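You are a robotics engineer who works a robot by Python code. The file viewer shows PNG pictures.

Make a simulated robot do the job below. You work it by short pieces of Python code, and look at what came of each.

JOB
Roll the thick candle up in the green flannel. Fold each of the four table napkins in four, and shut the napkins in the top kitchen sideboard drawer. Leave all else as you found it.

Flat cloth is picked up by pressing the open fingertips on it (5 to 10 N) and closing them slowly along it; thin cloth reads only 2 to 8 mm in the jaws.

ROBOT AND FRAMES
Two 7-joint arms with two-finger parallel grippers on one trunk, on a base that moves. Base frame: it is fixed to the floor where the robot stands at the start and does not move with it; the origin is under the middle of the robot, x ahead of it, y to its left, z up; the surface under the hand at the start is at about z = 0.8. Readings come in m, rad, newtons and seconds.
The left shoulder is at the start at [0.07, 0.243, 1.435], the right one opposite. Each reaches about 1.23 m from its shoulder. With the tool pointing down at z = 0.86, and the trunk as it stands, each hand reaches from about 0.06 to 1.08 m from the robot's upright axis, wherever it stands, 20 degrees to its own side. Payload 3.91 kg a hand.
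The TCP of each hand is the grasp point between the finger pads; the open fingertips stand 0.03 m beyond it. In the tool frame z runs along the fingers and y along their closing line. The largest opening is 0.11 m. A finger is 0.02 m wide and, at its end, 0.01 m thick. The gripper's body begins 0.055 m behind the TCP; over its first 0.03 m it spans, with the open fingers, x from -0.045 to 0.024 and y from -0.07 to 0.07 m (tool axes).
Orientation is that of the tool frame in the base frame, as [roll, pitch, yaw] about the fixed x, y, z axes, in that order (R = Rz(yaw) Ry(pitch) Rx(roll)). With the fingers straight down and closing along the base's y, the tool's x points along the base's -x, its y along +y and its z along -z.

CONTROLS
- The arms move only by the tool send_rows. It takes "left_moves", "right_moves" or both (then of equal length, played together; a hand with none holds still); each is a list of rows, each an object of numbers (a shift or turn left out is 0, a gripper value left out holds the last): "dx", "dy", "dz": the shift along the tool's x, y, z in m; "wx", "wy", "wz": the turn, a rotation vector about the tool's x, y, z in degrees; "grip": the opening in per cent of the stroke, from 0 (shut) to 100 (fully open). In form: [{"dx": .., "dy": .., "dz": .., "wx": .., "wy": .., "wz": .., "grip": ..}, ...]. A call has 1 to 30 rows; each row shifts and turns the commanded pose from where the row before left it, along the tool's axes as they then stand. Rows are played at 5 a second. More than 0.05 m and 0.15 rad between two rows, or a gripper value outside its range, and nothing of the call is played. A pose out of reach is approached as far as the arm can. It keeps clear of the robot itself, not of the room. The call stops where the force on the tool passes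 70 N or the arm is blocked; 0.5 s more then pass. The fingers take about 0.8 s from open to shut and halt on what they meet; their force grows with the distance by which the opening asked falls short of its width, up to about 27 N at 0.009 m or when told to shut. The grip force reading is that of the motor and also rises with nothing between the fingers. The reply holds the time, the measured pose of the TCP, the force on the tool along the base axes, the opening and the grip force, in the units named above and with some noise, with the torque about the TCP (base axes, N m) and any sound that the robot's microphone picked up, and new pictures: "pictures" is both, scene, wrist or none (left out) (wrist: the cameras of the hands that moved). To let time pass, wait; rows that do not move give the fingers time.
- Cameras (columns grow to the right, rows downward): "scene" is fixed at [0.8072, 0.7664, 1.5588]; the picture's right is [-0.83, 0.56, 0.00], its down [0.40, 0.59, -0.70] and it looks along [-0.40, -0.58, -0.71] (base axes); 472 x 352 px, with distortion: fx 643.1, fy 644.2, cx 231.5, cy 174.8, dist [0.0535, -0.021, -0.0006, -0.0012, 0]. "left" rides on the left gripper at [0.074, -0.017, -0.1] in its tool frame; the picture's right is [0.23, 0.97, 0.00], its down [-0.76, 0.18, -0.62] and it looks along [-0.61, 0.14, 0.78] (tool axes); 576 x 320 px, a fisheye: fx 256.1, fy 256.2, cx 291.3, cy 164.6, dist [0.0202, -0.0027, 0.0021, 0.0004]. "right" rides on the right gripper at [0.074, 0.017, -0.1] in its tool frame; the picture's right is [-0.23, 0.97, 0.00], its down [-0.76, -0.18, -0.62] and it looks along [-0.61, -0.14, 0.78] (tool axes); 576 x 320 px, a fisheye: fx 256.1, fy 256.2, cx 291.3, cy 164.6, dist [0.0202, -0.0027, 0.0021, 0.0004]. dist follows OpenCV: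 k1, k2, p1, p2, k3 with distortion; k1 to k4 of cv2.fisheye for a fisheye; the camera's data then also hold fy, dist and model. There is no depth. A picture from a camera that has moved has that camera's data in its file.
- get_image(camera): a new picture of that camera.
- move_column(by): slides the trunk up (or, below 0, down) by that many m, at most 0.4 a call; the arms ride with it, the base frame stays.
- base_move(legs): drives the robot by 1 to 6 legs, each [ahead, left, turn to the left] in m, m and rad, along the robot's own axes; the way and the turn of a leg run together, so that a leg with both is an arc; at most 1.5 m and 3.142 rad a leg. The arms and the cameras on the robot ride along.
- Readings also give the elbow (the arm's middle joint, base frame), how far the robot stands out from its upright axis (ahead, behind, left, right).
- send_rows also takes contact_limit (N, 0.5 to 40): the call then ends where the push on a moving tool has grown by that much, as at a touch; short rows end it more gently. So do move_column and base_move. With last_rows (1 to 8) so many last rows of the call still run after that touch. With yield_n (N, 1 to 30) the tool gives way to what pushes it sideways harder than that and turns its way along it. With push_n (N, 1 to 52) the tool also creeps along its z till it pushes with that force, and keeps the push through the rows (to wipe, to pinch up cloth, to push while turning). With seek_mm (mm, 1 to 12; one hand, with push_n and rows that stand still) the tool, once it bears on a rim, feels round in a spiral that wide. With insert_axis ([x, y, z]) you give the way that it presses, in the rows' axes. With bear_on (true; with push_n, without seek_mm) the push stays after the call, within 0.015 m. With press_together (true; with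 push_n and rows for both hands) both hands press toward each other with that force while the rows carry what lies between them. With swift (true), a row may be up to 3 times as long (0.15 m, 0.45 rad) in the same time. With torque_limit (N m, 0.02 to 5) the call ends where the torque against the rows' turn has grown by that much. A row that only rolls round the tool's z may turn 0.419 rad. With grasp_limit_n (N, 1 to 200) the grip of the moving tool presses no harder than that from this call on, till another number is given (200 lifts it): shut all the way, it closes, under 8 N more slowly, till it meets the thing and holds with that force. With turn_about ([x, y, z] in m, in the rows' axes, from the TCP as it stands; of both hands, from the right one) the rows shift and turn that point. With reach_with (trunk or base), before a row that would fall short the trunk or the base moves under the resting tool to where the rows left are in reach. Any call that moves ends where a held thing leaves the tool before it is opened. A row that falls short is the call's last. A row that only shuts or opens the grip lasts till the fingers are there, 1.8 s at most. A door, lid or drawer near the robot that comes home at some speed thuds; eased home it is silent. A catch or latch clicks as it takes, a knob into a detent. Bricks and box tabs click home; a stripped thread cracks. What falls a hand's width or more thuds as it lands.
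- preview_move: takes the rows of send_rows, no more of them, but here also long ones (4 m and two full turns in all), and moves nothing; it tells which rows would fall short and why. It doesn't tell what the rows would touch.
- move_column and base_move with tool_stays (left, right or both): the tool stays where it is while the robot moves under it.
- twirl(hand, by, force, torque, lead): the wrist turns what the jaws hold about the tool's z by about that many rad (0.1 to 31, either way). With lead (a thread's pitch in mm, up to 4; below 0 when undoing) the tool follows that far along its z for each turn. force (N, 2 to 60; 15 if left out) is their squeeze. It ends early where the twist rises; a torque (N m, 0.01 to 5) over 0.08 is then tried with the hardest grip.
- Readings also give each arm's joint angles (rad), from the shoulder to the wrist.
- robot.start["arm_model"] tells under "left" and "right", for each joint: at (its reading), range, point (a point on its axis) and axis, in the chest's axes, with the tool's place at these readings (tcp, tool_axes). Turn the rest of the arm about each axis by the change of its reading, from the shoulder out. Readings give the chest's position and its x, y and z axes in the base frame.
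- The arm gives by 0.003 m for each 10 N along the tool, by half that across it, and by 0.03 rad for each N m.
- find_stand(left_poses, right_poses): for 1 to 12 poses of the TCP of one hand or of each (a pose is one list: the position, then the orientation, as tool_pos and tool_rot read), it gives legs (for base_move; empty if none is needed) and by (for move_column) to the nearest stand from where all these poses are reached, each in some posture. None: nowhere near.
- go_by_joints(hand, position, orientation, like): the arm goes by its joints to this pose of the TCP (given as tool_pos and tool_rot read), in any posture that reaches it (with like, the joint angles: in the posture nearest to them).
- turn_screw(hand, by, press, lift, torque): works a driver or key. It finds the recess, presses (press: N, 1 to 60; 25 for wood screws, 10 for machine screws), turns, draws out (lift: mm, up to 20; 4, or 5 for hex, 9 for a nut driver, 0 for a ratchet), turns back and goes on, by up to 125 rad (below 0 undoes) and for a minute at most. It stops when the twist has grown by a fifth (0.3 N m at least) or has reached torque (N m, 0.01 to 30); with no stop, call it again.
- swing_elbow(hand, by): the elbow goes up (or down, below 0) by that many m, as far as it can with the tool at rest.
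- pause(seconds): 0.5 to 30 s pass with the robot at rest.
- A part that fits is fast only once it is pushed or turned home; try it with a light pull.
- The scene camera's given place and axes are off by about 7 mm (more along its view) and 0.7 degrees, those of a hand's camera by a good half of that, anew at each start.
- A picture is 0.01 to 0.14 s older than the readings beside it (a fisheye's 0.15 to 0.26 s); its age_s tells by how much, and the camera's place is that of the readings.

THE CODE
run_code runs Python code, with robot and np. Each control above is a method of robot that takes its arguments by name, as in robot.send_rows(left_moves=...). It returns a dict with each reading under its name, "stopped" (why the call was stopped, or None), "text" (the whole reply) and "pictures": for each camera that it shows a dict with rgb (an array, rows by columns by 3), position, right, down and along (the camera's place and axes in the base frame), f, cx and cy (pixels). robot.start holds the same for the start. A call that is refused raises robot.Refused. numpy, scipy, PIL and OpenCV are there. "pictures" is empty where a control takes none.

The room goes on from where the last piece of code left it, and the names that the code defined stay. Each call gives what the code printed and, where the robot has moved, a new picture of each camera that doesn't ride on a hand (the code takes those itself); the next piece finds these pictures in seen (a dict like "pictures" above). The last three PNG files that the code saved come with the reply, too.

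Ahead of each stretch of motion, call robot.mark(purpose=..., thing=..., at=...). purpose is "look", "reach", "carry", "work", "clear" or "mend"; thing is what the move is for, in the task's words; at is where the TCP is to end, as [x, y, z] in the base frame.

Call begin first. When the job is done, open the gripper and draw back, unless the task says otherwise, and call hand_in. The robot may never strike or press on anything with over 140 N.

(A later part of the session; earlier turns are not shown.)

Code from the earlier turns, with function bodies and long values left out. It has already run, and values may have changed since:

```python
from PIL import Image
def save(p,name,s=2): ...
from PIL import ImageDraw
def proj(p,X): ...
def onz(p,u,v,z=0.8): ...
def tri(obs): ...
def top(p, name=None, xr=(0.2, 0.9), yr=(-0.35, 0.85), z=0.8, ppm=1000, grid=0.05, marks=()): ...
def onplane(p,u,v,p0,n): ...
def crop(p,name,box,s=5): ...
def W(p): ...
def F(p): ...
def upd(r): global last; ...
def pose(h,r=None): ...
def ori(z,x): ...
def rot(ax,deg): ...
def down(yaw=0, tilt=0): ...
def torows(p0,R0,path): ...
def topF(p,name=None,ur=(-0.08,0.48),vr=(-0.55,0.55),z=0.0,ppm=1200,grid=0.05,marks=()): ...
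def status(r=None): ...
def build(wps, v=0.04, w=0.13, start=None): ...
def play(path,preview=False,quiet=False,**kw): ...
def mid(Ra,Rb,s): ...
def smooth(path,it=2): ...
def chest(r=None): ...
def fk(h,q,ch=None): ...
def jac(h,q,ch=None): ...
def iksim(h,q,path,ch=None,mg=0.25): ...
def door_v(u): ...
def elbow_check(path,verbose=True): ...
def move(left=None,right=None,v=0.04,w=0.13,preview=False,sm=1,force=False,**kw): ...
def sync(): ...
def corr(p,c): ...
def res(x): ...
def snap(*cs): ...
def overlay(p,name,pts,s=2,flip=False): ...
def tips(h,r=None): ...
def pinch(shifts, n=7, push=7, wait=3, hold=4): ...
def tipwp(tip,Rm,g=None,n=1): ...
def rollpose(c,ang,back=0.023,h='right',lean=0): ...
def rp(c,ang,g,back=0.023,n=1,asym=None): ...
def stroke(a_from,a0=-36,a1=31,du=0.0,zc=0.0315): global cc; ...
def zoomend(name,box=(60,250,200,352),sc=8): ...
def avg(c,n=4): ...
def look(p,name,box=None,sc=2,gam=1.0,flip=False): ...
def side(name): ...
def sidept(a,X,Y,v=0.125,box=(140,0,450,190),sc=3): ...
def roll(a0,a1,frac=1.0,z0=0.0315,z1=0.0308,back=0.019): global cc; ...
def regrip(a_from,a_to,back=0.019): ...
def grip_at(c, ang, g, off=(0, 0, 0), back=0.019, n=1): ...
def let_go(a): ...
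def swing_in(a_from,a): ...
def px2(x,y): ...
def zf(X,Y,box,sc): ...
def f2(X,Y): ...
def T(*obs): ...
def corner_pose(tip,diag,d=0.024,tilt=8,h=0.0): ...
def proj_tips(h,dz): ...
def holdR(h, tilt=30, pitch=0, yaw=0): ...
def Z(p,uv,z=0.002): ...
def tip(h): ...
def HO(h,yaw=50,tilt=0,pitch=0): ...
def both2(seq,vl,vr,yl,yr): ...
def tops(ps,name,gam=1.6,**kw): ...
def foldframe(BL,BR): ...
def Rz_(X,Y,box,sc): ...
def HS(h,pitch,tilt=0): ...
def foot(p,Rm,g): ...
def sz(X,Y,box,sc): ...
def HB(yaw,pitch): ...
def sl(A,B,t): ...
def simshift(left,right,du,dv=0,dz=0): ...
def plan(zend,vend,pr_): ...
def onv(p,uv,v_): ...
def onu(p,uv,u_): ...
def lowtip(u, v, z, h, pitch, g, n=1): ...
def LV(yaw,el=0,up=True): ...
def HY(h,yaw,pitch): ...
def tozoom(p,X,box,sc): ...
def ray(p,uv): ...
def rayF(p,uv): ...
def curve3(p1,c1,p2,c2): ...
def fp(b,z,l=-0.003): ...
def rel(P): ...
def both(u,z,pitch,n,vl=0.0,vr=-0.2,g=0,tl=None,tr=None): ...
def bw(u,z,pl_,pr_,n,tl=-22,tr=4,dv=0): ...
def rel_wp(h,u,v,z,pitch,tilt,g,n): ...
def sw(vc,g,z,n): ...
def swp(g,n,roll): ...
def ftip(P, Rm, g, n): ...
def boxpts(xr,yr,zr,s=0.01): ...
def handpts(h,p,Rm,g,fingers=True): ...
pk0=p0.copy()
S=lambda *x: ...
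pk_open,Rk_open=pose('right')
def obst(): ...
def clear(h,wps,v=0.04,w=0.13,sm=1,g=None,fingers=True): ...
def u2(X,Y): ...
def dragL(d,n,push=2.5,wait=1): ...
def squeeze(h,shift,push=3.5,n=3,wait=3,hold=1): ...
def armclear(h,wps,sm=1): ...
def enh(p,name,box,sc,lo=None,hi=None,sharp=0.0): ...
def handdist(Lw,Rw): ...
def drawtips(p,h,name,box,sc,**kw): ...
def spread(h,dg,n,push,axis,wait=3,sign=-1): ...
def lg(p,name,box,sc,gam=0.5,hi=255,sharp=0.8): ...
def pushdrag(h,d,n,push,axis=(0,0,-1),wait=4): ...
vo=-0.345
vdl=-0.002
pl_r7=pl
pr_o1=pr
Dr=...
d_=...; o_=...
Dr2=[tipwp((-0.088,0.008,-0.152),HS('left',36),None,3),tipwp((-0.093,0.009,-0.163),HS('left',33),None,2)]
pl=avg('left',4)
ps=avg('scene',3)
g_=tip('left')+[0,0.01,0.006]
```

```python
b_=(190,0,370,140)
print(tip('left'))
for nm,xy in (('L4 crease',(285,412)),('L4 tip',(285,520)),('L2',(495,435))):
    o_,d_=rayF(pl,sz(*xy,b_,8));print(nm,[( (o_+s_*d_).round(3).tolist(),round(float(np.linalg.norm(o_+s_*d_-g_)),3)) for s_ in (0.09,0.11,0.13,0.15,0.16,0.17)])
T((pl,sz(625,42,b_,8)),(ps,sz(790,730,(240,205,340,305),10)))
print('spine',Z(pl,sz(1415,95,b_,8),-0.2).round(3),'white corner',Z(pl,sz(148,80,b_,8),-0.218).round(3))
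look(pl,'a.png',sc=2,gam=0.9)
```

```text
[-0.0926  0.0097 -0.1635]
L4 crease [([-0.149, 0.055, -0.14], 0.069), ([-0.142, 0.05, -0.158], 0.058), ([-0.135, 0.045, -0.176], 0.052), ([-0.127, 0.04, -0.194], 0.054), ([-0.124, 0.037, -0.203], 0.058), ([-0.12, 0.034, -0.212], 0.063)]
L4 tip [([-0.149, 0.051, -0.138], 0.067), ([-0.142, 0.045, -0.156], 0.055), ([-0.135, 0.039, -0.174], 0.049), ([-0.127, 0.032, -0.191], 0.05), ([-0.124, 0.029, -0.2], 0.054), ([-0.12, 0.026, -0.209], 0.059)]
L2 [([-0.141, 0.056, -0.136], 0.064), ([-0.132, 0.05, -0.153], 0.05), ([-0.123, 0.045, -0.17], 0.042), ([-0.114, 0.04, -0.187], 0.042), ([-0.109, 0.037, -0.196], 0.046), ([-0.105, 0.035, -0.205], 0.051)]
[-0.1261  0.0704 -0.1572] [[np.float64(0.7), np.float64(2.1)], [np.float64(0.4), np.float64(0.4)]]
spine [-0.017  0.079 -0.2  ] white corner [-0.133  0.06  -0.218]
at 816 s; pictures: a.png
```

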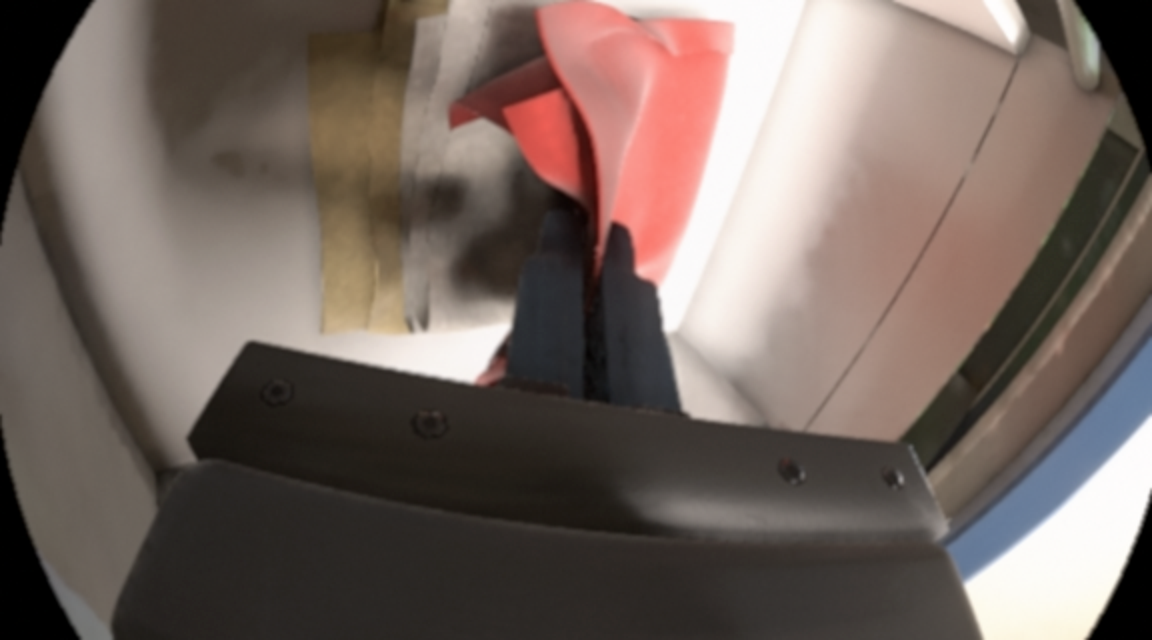

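```python
Dr3=[tipwp((-0.093,0.005,-0.169),HY('left',0,32),None,1),tipwp((-0.093,-0.015,-0.176),HY('left',2,31),None,2),tipwp((-0.094,-0.026,-0.186),HY('left',4,29),None,2),tipwp((-0.096,-0.031,-0.194),HY('left',5,28),None,1)]
clear('left',Dr3,fingers=False);armclear('left',Dr3)
move(left=Dr3)
pl=avg('left',4);ps=avg('scene',3);pl_r10=pl;ps_r10=ps
lg(pl,'a.png',(190,0,410,150),7,gam=0.9,hi=255);look(ps,'b.png',box=(240,205,340,305),sc=10,gam=0.9)
```

```text
left clear [0.016, 0.016, 0.016, 0.017, 0.018, 0.018] worst at [-0.268  0.    -0.022]
left forearm [0.033, 0.032, 0.031, 0.031, 0.03, 0.027] worst [-0.268  0.01  -0.022]
   ["left joints allow a turn about the tool's z of: [3.84, -3.491]", 'stops so far: 1']
t 817.5 stopped None
left p [-0.1103 -0.033  -0.1671] z [ 0.47  0.04 -0.88] x [-0.09  1.   -0.  ] gap 0.0033 gf 25.0 F [-0.6 -0.2  0.6] elb [-0.26  0.42  0.2 ] q [ 0.61  0.28 -1.69  1.52  0.09 -1.27  0.17]
right p [-0.0854 -0.3194  0.0341] z [ 0.94 -0.21 -0.27] x [-0.2  -0.98  0.05] gap 0.0603 gf 0.2 F [-0.2  1.9 -0.7] elb [-0.71 -0.48  0.21] q [-0.41  0.6  -0.27  1.99 -0.95 -0.66 -0.12]
at 818 s; pictures: scene, a.png, b.png
```

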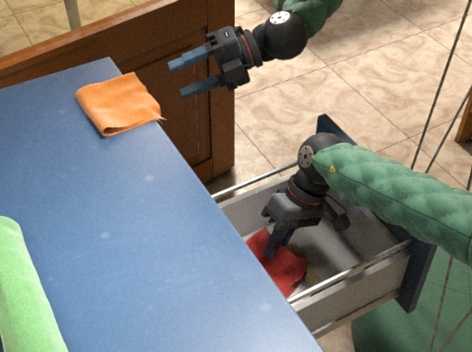

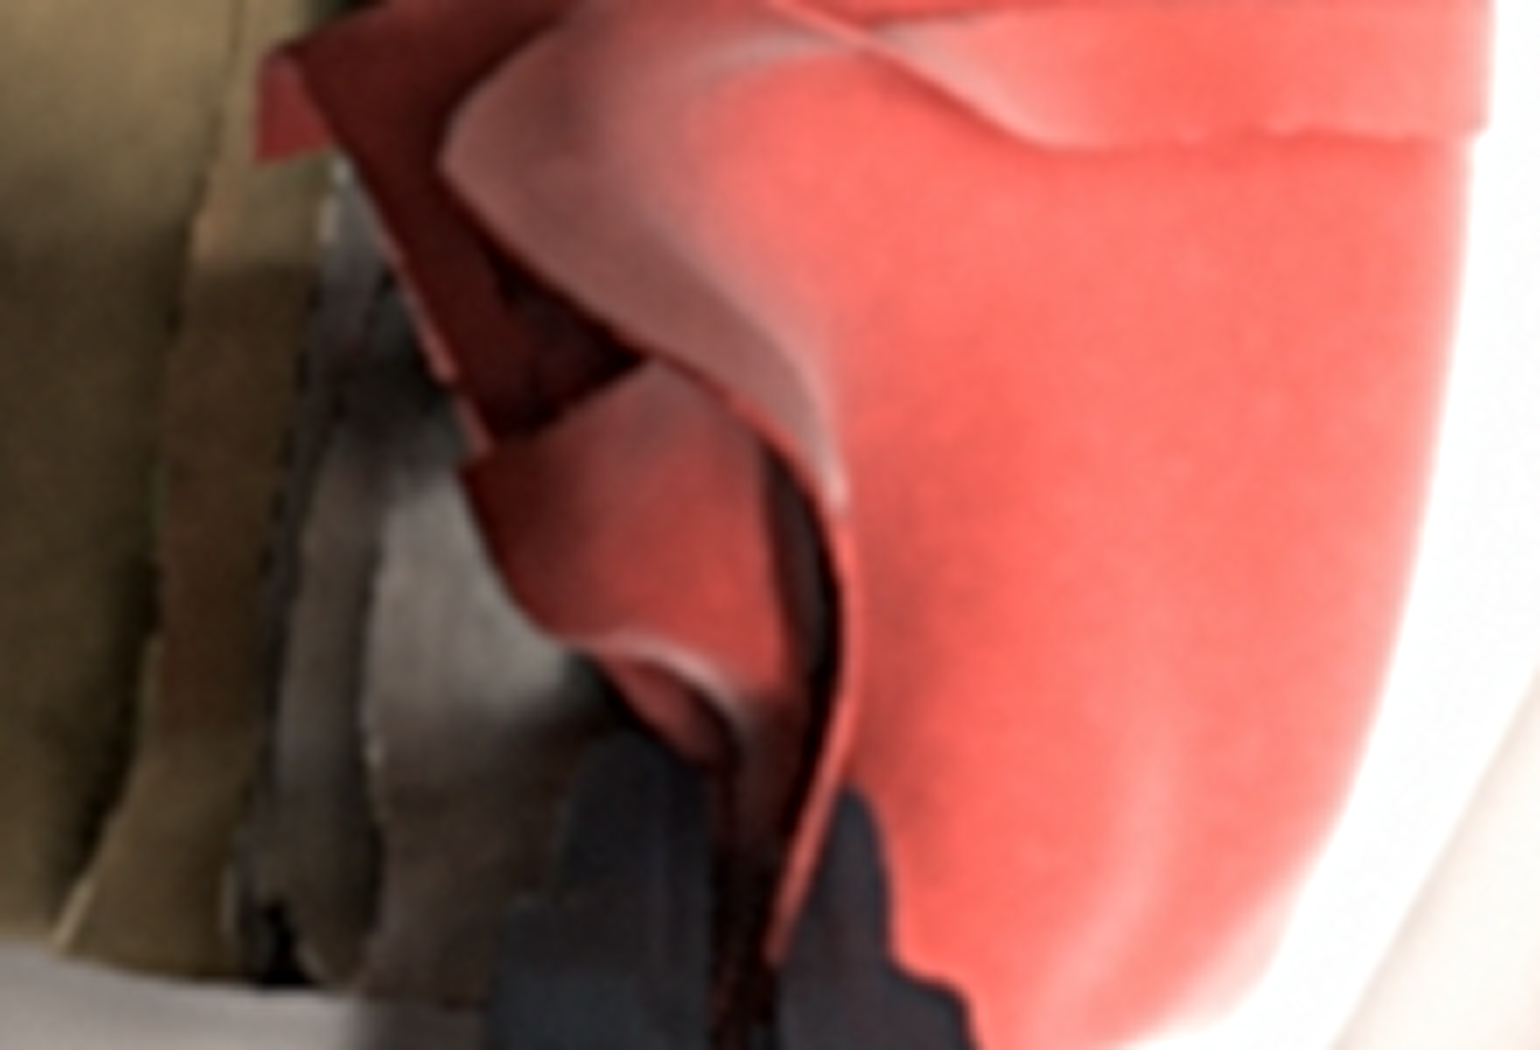

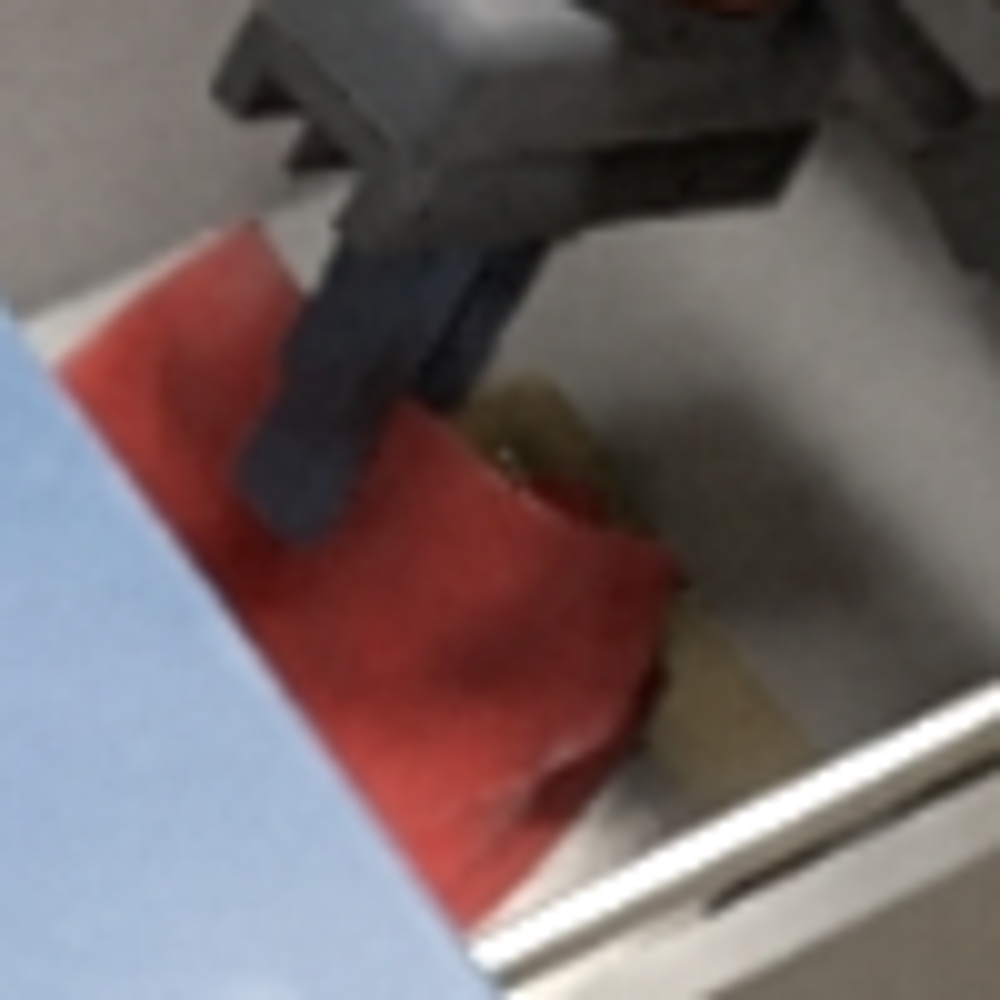

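```python
b_=(190,0,410,150);bs=(240,205,340,305)
T((pl,sz(440,165,b_,7)),(ps,sz(690,580,bs,10)))
T((pl,sz(465,465,b_,7)),(ps,sz(607,500,bs,10)))
print('L4',Z(pl,sz(275,52,b_,7),-0.21).round(3),'spine',Z(pl,sz(1495,0,b_,7),-0.2).round(3),Z(pl,sz(1480,135,b_,7),-0.2).round(3),Z(pl,sz(1250,1000,b_,7),-0.205).round(3))
lg(pl,'a.png',(220,0,330,110),12,gam=0.6,hi=200)
look(pl,'b.png',sc=2,gam=0.9)
```

```text
[-0.14    0.0191 -0.1819] [[np.float64(-0.5), np.float64(-1.8)], [np.float64(-0.4), np.float64(-0.3)]]
[-0.1347  0.0011 -0.1772] [[np.float64(0.3), np.float64(1.4)], [np.float64(0.2), np.float64(0.3)]]
L4 [-0.142  0.021 -0.21 ] spine [-0.039  0.06  -0.2  ] [-0.034  0.048 -0.2  ] [ 0.004 -0.06  -0.205]
at 818 s; pictures: a.png, b.png
```

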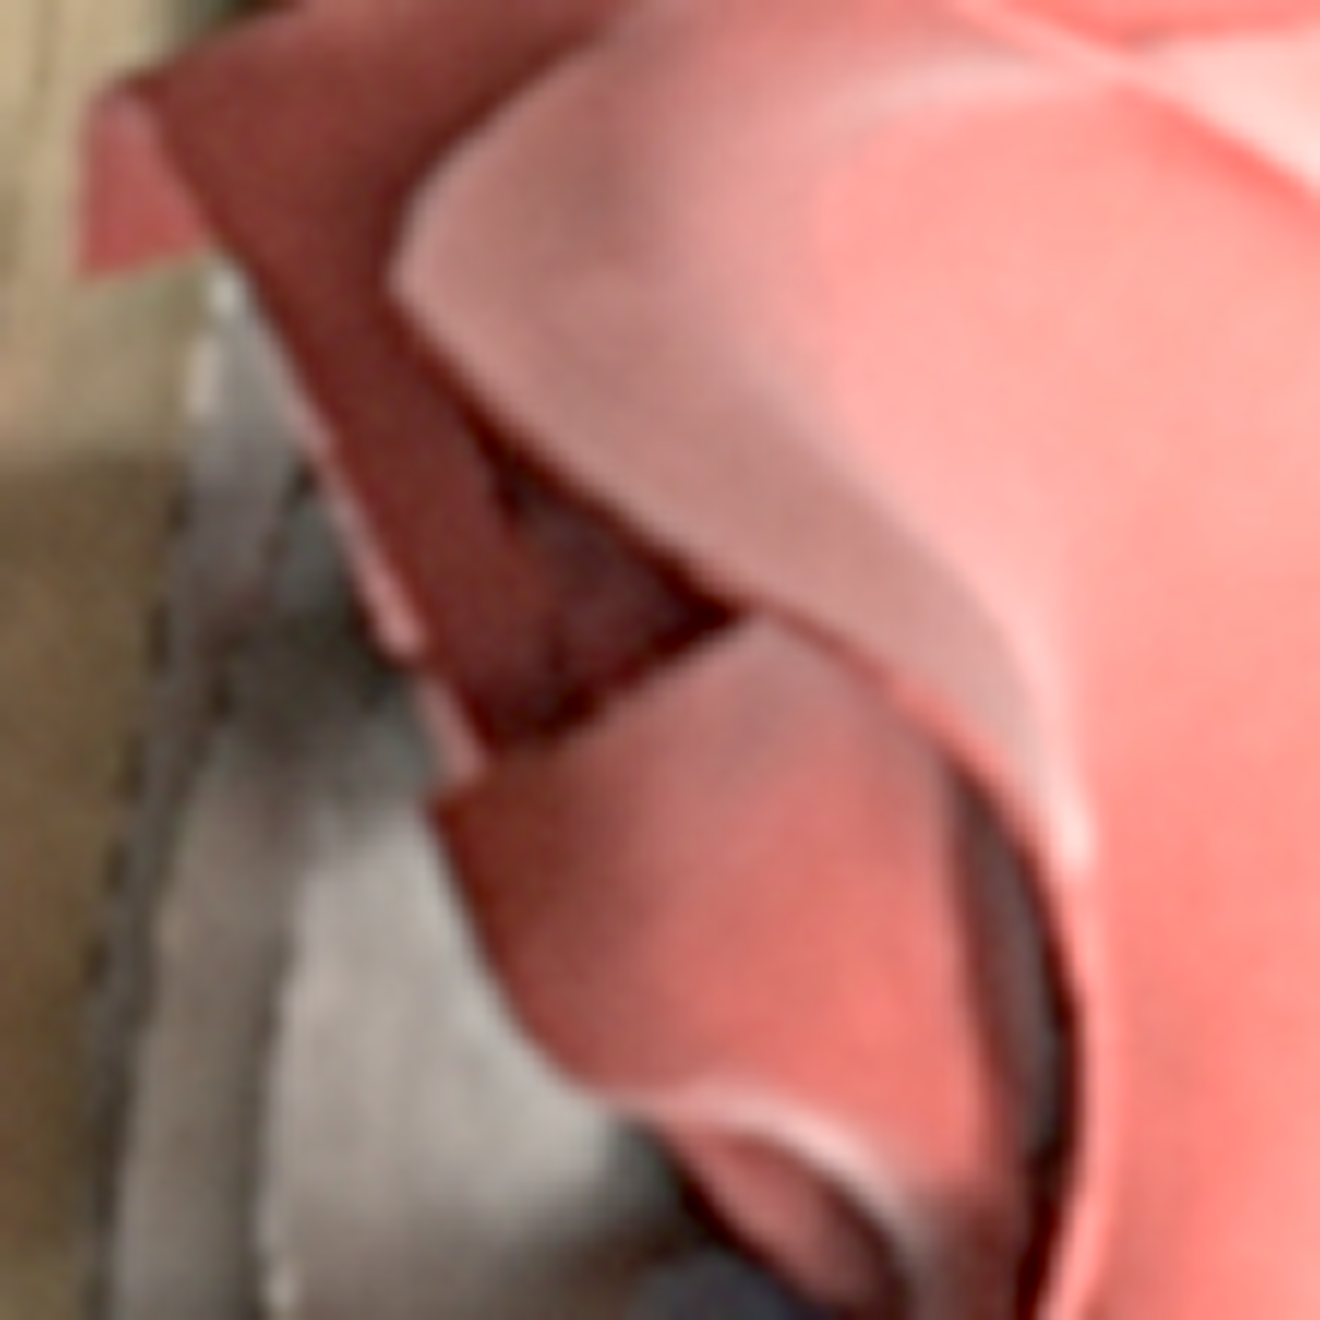

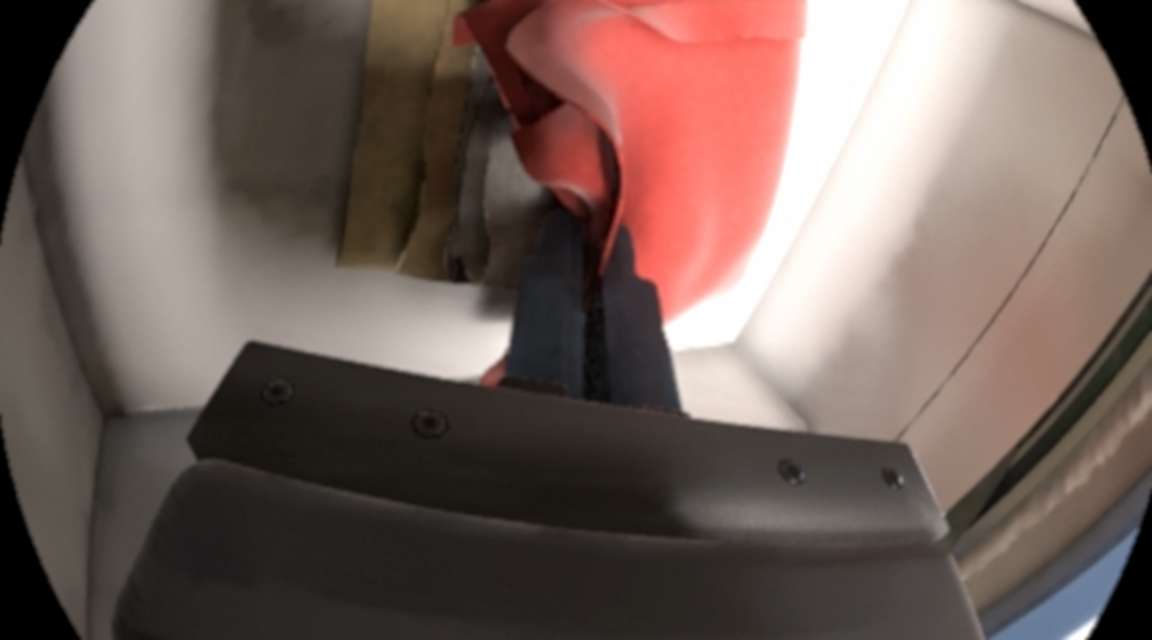

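```python
Dr4=[tipwp((-0.097,-0.031,-0.195),HY('left',5,27),0.02,2),tipwp((-0.12,-0.035,-0.189),HY('left',5,20),0.022,2),tipwp((-0.142,-0.038,-0.174),HY('left',4,14),0.024,2),tipwp((-0.143,-0.03,-0.135),HY('left',2,16),0.04,2),tipwp((-0.115,0.02,-0.06),HS('left',24),0.075,3)]
clear('left',Dr4);armclear('left',Dr4)
robot.mark(purpose='clear',thing='red napkin',at=list(W(Dr4[-1][0])))
move(left=Dr4)
pl=avg('left',6);ps=avg('scene',3);pl_r11=pl;ps_r11=ps
lg(pl,'a.png',(160,0,400,150),6,gam=0.9,hi=255);look(ps,'b.png',box=(235,215,335,315),sc=10,gam=0.9)
tops([pl],'c.png',gam=1.0,ur=(-0.19,0.04),vr=(-0.125,0.10),z=-0.208,ppm=4000,grid=0.02)
```

```text
left clear [0.02, 0.021, 0.025, 0.024, 0.023, 0.021, 0.019, 0.021, 0.029, 0.041, 0.054] worst at [-0.268 -0.02  -0.032]
left forearm [0.028, 0.03, 0.034, 0.04, 0.047, 0.055, 0.066, 0.081, 0.099, 0.118, 0.137] worst [-0.268  0.01  -0.022]
   ["left joints allow a turn about the tool's z of: [3.84, -3.84]", 'stops so far: 1']
t 820.3 stopped None
left p [-0.1274  0.0201 -0.0327] z [ 0.41 -0.   -0.91] x [ 0.  1. -0.] gap 0.0748 gf 0.0 F [-0.2  0.1  0.5] elb [-0.24  0.51  0.25] q [ 0.72  0.46 -1.68  1.9   0.24 -1.41  0.06]
right p [-0.0854 -0.3194  0.034 ] z [ 0.94 -0.21 -0.27] x [-0.2  -0.98  0.06] gap 0.0603 gf 0.1 F [-0.3  1.8 -0.8] elb [-0.71 -0.48  0.21] q [-0.41  0.6  -0.27  1.99 -0.95 -0.66 -0.12]
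at 820 s; pictures: scene, a.png, b.png, c.png
```

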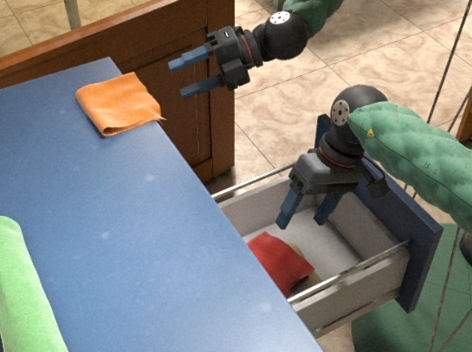

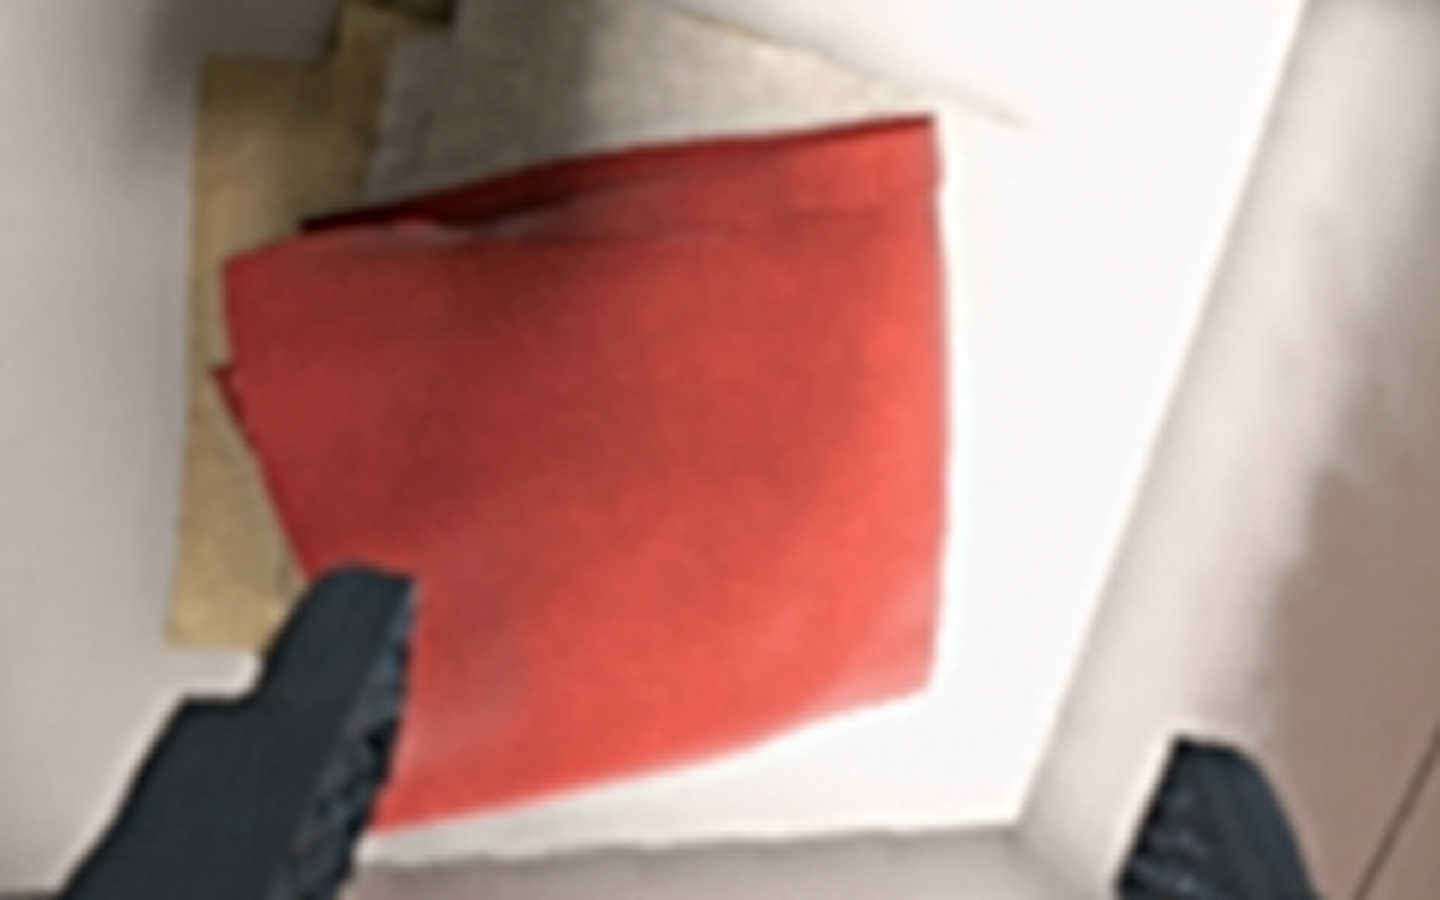

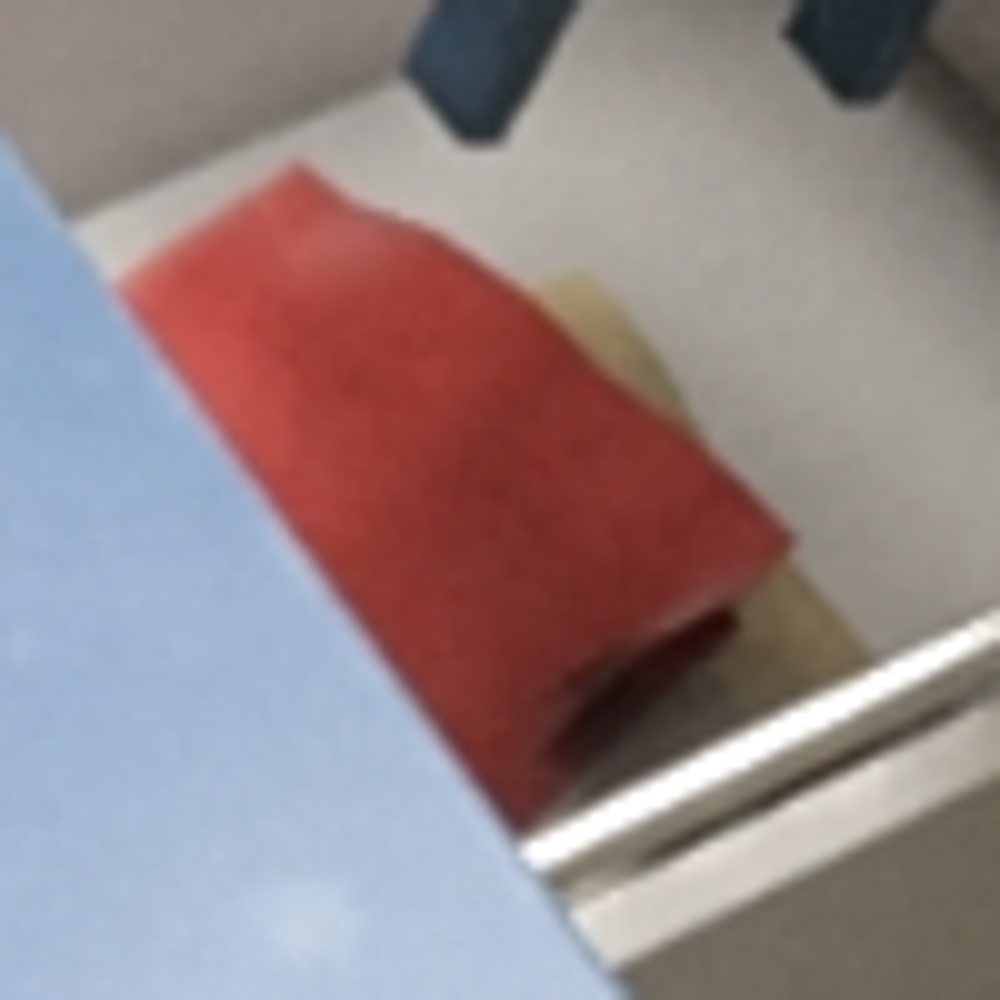

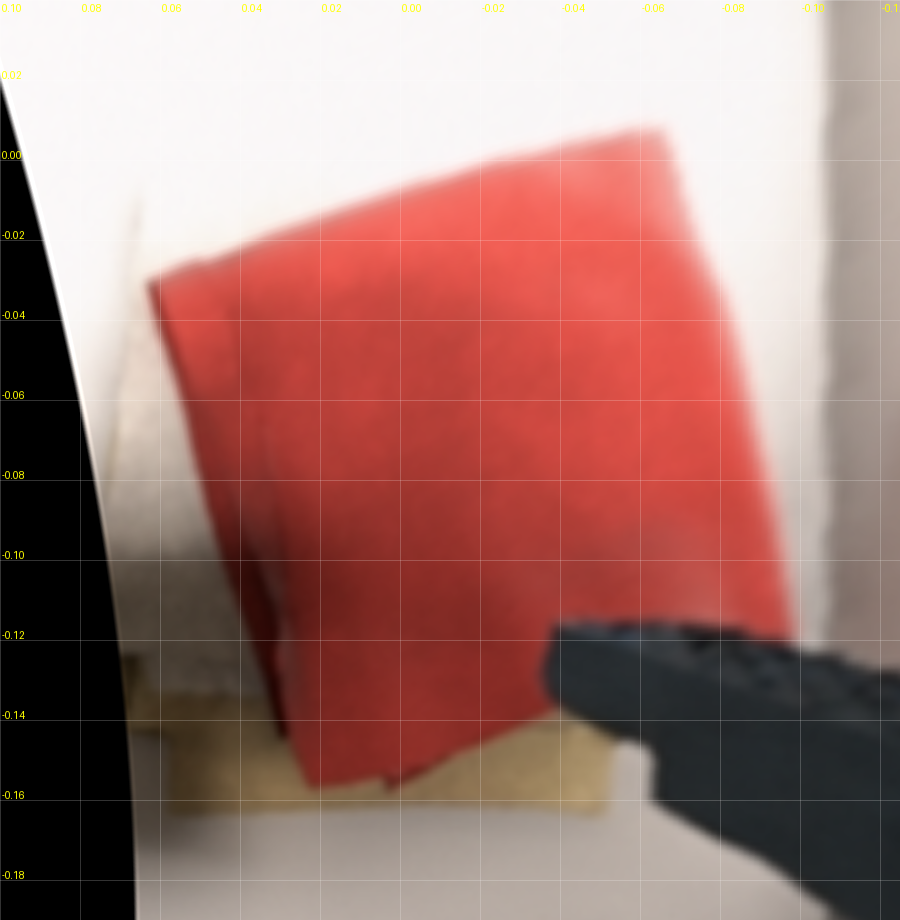

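```python
Ro2=[rel_wp('right',-0.055,-0.34,-0.025,86,-11,0.066,3),rel_wp('right',-0.04,vo,-0.04,96,-10,0.07,3),None]
Lx=[tipwp((-0.12,0.06,0.02),HS('left',26),0.05,3),tipwp((-0.17,0.18,0.06),HS('left',26),0.03,4),tipwp((-0.22,0.25,0.06),HS('left',26),0.0,3)]
clear('right',Ro2[:2]);armclear('right',Ro2[:2]);clear('left',Lx);armclear('left',Lx)
move(left=Lx,right=Ro2,preview=True)
print(pk0,pk_open,Rk_open.round(2))
```

```text
right clear [0.064, 0.06, 0.057, 0.053, 0.05, 0.047] worst at [ 0.004 -0.337 -0.02 ]
right forearm [0.131, 0.123, 0.118, 0.116, 0.115, 0.115] worst [-0.284 -0.162 -0.022]
left clear [0.064, 0.08, 0.09, 0.096, 0.105, 0.105, 0.101, 0.102, 0.106, 0.117] worst at [-0.268  0.    -0.022]
left forearm [0.159, 0.181, 0.2, 0.212, 0.221, 0.235, 0.249, 0.259, 0.27, 0.282] worst [-0.268  0.091 -0.022]
   left elbow clearance 0.12 at [-0.35  0.73  0.39] end [-0.35  0.73  0.39] minz 0.27 q_end [ 0.72  0.99 -1.73  2.38  0.14 -1.37  0.06] least margin j4 0.13
   right elbow clearance 0.39 at [-0.72 -0.46  0.19] end [-0.69 -0.45  0.18] minz 0.17 q_end [-0.35  0.53 -0.29  1.71 -1.86 -0.69  0.76] least margin j4 0.58
10 rows: every row is in reach
[-0.0196  0.0018 -0.1296] [-0.3276 -0.0006 -0.1292] [[-0.54 -0.04  0.84]
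 [-0.02  1.    0.03]
 [-0.84 -0.   -0.54]]
at 820 s; pictures: scene
```

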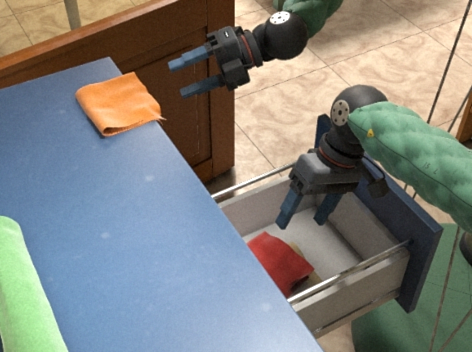

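```python
Lx=[tipwp((-0.11,0.06,0.02),HS('left',26),0.075,3),tipwp((-0.10,0.16,0.06),HS('left',28,-4),0.075,3),tipwp((-0.095,0.235,0.06),HS('left',30,-8),0.075,3)]
elbow_check(smooth(build({'left':Lx}),1))
robot.mark(purpose='reach',thing='orange napkin',at=list(W(Ro2[1][0])))
move(left=Lx,right=Ro2)
pr=avg('right',6);pr_o2=pr;look(pr,'a.png',box=(200,0,400,190),sc=6,gam=0.8)
ps=avg('scene',6);ps_o2=ps;look(ps,'b.png',box=(65,60,185,150),sc=9,gam=1.0)
```

```text
left elbow clearance 0.17 at [-0.29  0.68  0.38] end [-0.29  0.68  0.38] minz 0.27 q_end [ 0.82  0.85 -1.66  2.2   0.24 -1.47  0.  ] least margin j4 0.31
   ["left joints allow a turn about the tool's z of: [3.665, -4.363]", "right joints allow a turn about the tool's z of: [2.269, -4.363]", 'stops so far: 1']
t 823.2 stopped None
left p [-0.1103  0.231   0.0864] z [ 0.49  0.14 -0.86] x [-0.07  0.99  0.12] gap 0.0748 gf 0.0 F [ 0.  -0.1  0.4] elb [-0.28  0.69  0.37] q [ 0.82  0.85 -1.66  2.22  0.24 -1.5   0.01]
right p [-0.0731 -0.3389 -0.0077] z [ 0.98 -0.17  0.1 ] x [-0.17 -0.98 -0.02] gap 0.0702 gf 0.1 F [ 0.2  1.5 -1.4] elb [-0.7  -0.44  0.18] q [-0.36  0.53 -0.28  1.72 -1.87 -0.69  0.77]
at 823 s; pictures: scene, a.png, b.png
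```

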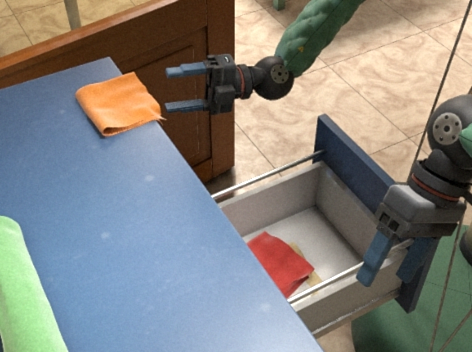

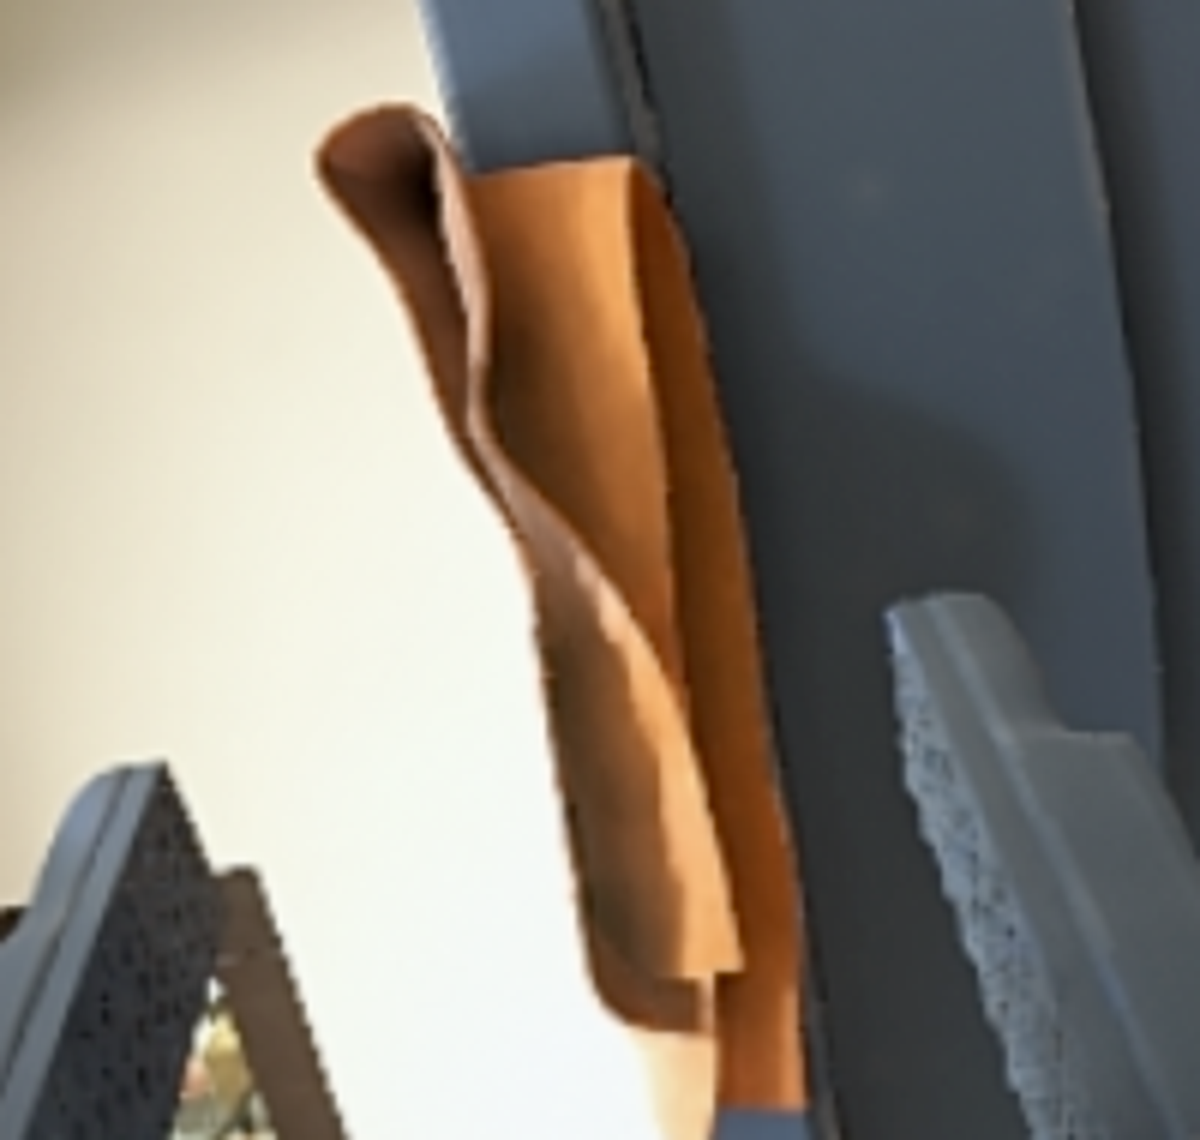

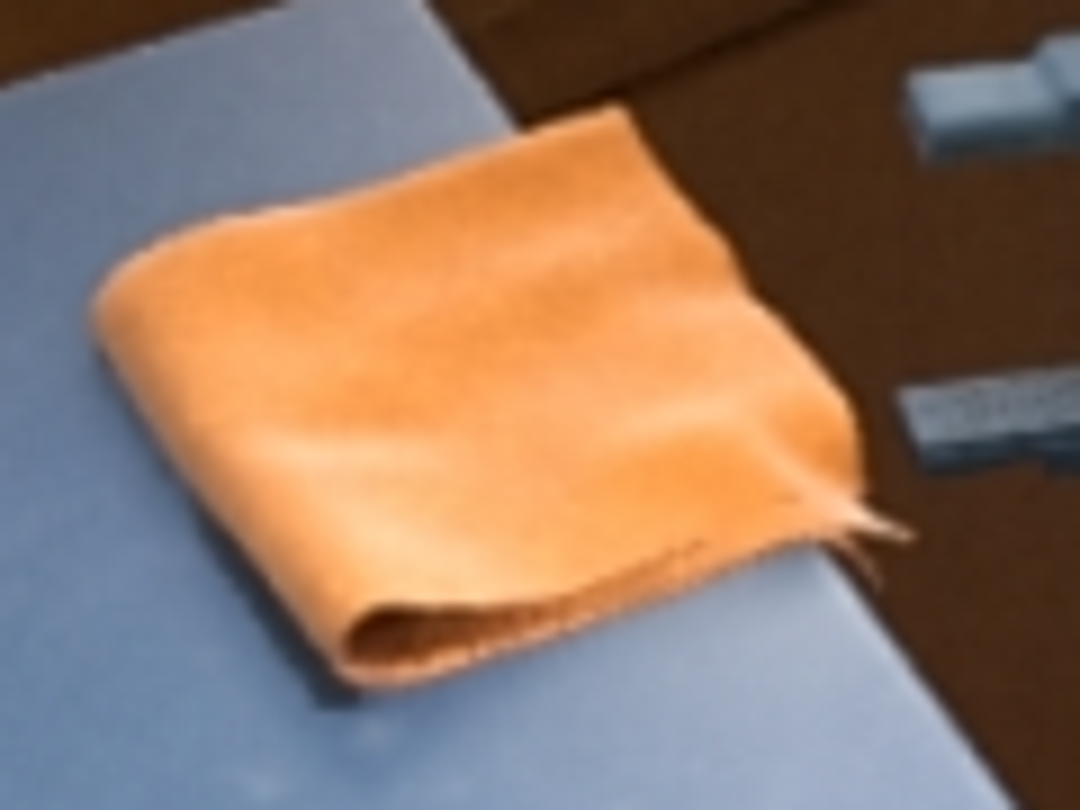

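```python
b_=(200,0,400,190)
for nm,a,b in [('L34 fold end',(685,30),(632,157)),('L4 corner',(845,915),(805,1108)),('L2 corner',(802,766),(744,968))]:
    print(nm,end=' ');T((pr_o1,sz(*a,b_,6)),(pr_o2,sz(*b,b_,6)))
print('L1 corner',end=' ');T((pr_o1,sz(765,992,b_,6)),(ps_o2,sz(915,537,(65,60,185,150),9)))
cv=lambda L:[sz(*x,b_,6) for x in L]
print('L4');curve3(pr_o2,cv([(700,310),(735,470),(755,600),(775,760)]),pr_o1,cv([(700,160),(722,235),(750,320),(775,430),(783,550),(800,630),(830,750),(845,915)]))
print('L3');curve3(pr_o2,cv([(640,310),(665,460),(675,600)]),pr_o1,cv([(685,30),(693,120),(708,200),(720,300),(727,430)]))
print('L2');curve3(pr_o2,cv([(490,330),(500,450),(600,565),(680,690)]),pr_o1,cv([(525,0),(560,100),(572,230),(600,285),(680,380),(740,490),(780,620),(802,766)]))
print('L1');curve3(pr_o2,cv([(420,340),(500,510),(540,640),(565,800)]),pr_o1,cv([(402,25),(480,140),(545,290),(600,380),(620,490),(650,650),(665,810)]))
```

```text
L34 fold end [-0.0034 -0.3975 -0.0191] [[np.float64(-0.2), np.float64(-0.4)], [np.float64(0.2), np.float64(0.4)]]
L4 corner [-0.0033 -0.2721 -0.0172] [[np.float64(0.1), np.float64(0.1)], [np.float64(-0.1), np.float64(-0.2)]]
L2 corner [-0.0081 -0.2981 -0.013 ] [[np.float64(0.1), np.float64(0.2)], [np.float64(-0.1), np.float64(-0.2)]]
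L1 corner [-0.0061 -0.2665 -0.0016] [[np.float64(-0.8), np.float64(-0.6)], [np.float64(0.4), np.float64(0.3)]]
L4
[316.2  51.2] [([0.0098, -0.3782, -0.0218], 0.1)]
[322.1  77.9] [([0.0058, -0.3585, -0.0223], 0.1)]
[325.4  99.6] [([0.0035, -0.3425, -0.0219], 0.2)]
[328.8 126.2] [([0.0056, -0.3203, -0.0205], 0.2)]
L3
[306.2  51.2] [([-0.0061, -0.3807, -0.0165], 0.1)]
[310.4  76.2] [([-0.0048, -0.3631, -0.0155], 0.0)]
[312.1  99.6] [([-0.0037, -0.3461, -0.0131], 0.1)]
L2
[281.2  54.6] [([-0.0058, -0.382, 0.0006], 0.1)]
[282.9  74.6] [([-0.011, -0.3689, 0.0016], 0.2)]
[299.6  93.8] [([-0.0095, -0.3532, -0.0062], 0.1)]
[312.9 114.6] [([-0.0076, -0.3361, -0.012], 0.2)]
L1
[269.6  56.2] [([-0.0042, -0.3826, 0.0091], 0.1)]
[282.9  84.6] [([-0.0057, -0.3611, 0.0045], 0.2)]
[289.6 106.2] [([-0.0069, -0.3449, 0.0033], 0.1)]
[293.8 132.9] [([-0.0087, -0.3248, 0.0046], 0.1)]
at 823 s; pictures: none, as the robot has not moved
```

```python
tl=-9
G3=[rel_wp('right',-0.008,vo,-0.043,107,tl,0.07,3),rel_wp('right',0.0125,vo,-0.036,112,tl,0.064,3),rel_wp('right',0.0115,vo,-0.0235,112,tl,0.05,3),rel_wp('right',0.003,vo,-0.021,110,tl,0.046,3)]
armclear('right',G3);move(right=G3,preview=True)
move(right=G3,contact_limit=8,sm=0)
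pr=avg('right',4);pr_o3=pr;look(pr,'a.png',box=(200,0,400,190),sc=6,gam=0.7)
print(np.round(tips('right'),4))
```

```text
right forearm [0.113, 0.114, 0.115, 0.115, 0.115, 0.116, 0.116, 0.116, 0.116, 0.116, 0.116, 0.115] worst [-0.284 -0.162 -0.022]
   right elbow clearance 0.39 at [-0.63 -0.45  0.16] end [-0.63 -0.45  0.16] minz 0.16 q_end [-0.21  0.53 -0.4   1.53 -2.09 -0.92  1.03] least margin j5 0.74
12 rows: every row is in reach
   ["right joints allow a turn about the tool's z of: [2.094, -4.538]", 'stops so far: 1']
t 827.0 stopped None
left p [-0.1101  0.2308  0.0864] z [ 0.49  0.14 -0.86] x [-0.07  0.99  0.12] gap 0.0748 gf 0.0 F [ 0.1 -0.1  0.2] elb [-0.28  0.69  0.37] q [ 0.82  0.85 -1.66  2.22  0.24 -1.5   0.01]
right p [-0.0329 -0.3402 -0.0098] z [ 0.93 -0.15  0.34] x [-0.14 -0.99 -0.06] gap 0.0462 gf 0.1 F [-0.2  1.9 -1.5] elb [-0.63 -0.45  0.17] q [-0.22  0.55 -0.4   1.54 -2.08 -0.94  1.04]
[[-0.0117 -0.3351  0.0227]
 [-0.0151 -0.3352  0.0321]
 [-0.0145 -0.3549  0.0215]
 [-0.018  -0.3549  0.0309]
 [ 0.0043 -0.3348 -0.0206]
 [ 0.0078 -0.3348 -0.03  ]
 [ 0.0015 -0.3546 -0.0218]
 [ 0.0049 -0.3545 -0.0312]]
at 827 s; pictures: scene, a.png
```

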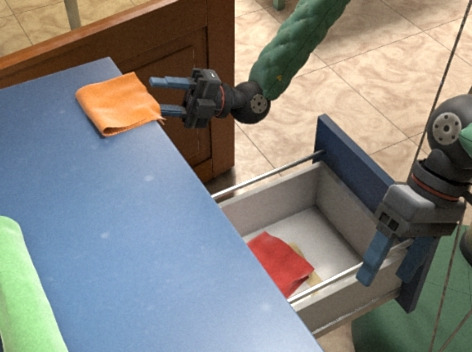

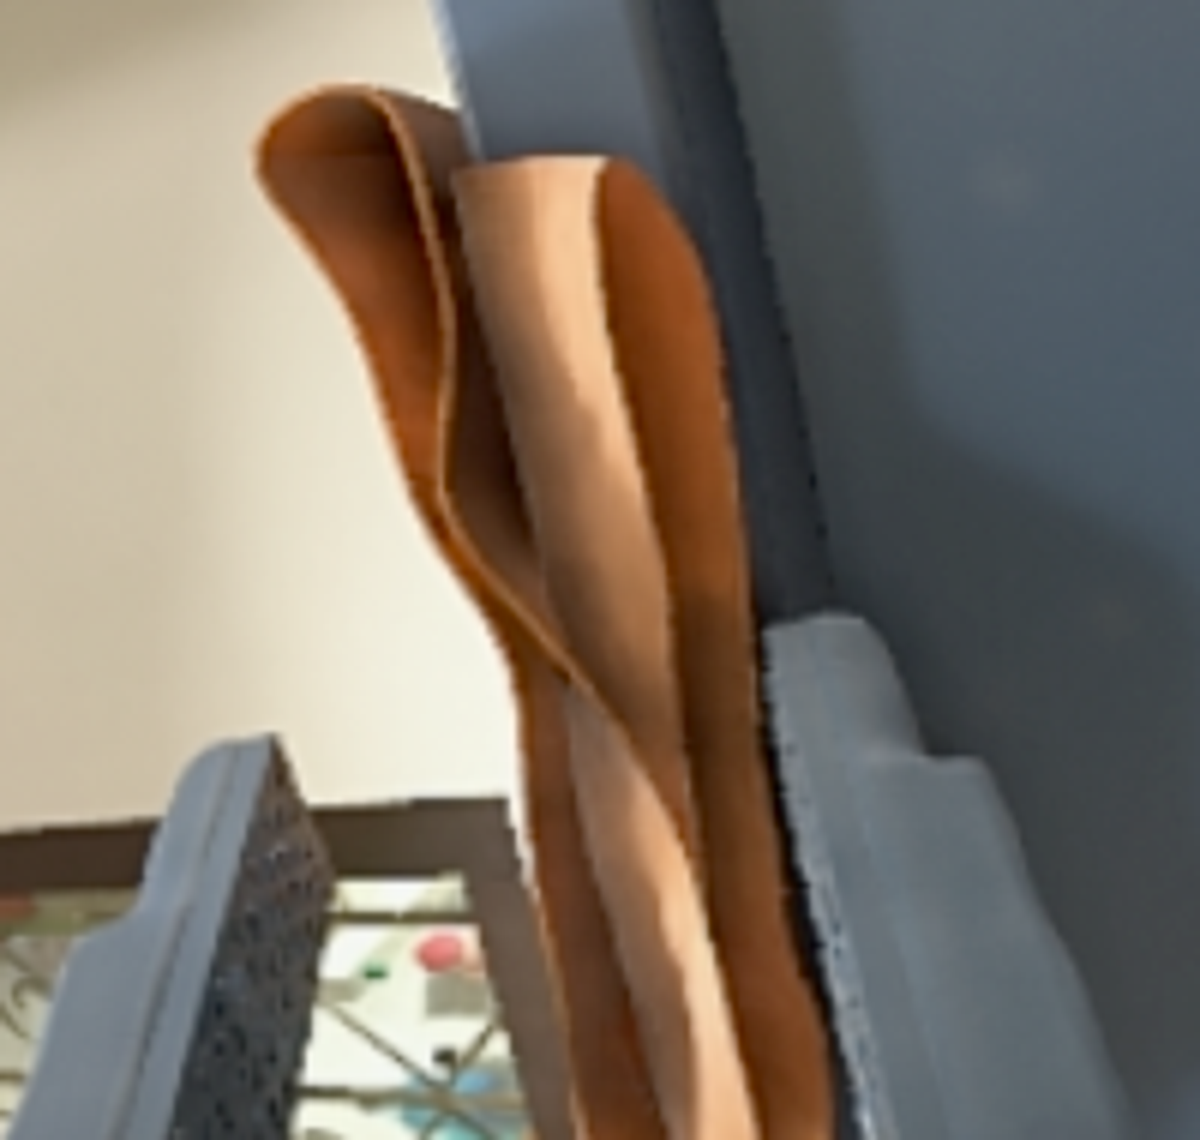

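```python
I=Image.open('a.png');D=ImageDraw.Draw(I)
def dot(X,c,r=5):
    q=proj(pr_o3,W(X));x,y=(q[0]-200+.5)*6,(q[1]+.5)*6;D.ellipse([x-r,y-r,x+r,y+r],outline=c,width=2)
for X in [(-0.0034,-0.3975,-0.0191),(0.0098,-0.3782,-0.0218),(0.0058,-0.3585,-0.0223),(0.0035,-0.3425,-0.0219),(0.0056,-0.3203,-0.0205)]: dot(X,(0,255,0))
for X in [(-0.0061,-0.3807,-0.0165),(-0.0048,-0.3631,-0.0155),(-0.0037,-0.3461,-0.0131)]: dot(X,(0,255,255))
for X in tips('right'): dot(X,(255,0,0),3)
for v_ in np.arange(-0.41,-0.3,0.01): dot((0.009,v_,-0.018),(255,255,0),2);dot((0.009,v_,0.0),(255,255,0),2)
I.save('b.png');print(F(pr_o3['position']))
```

```text
[-0.1288 -0.3969 -0.0637]
at 827 s; pictures: b.png
```

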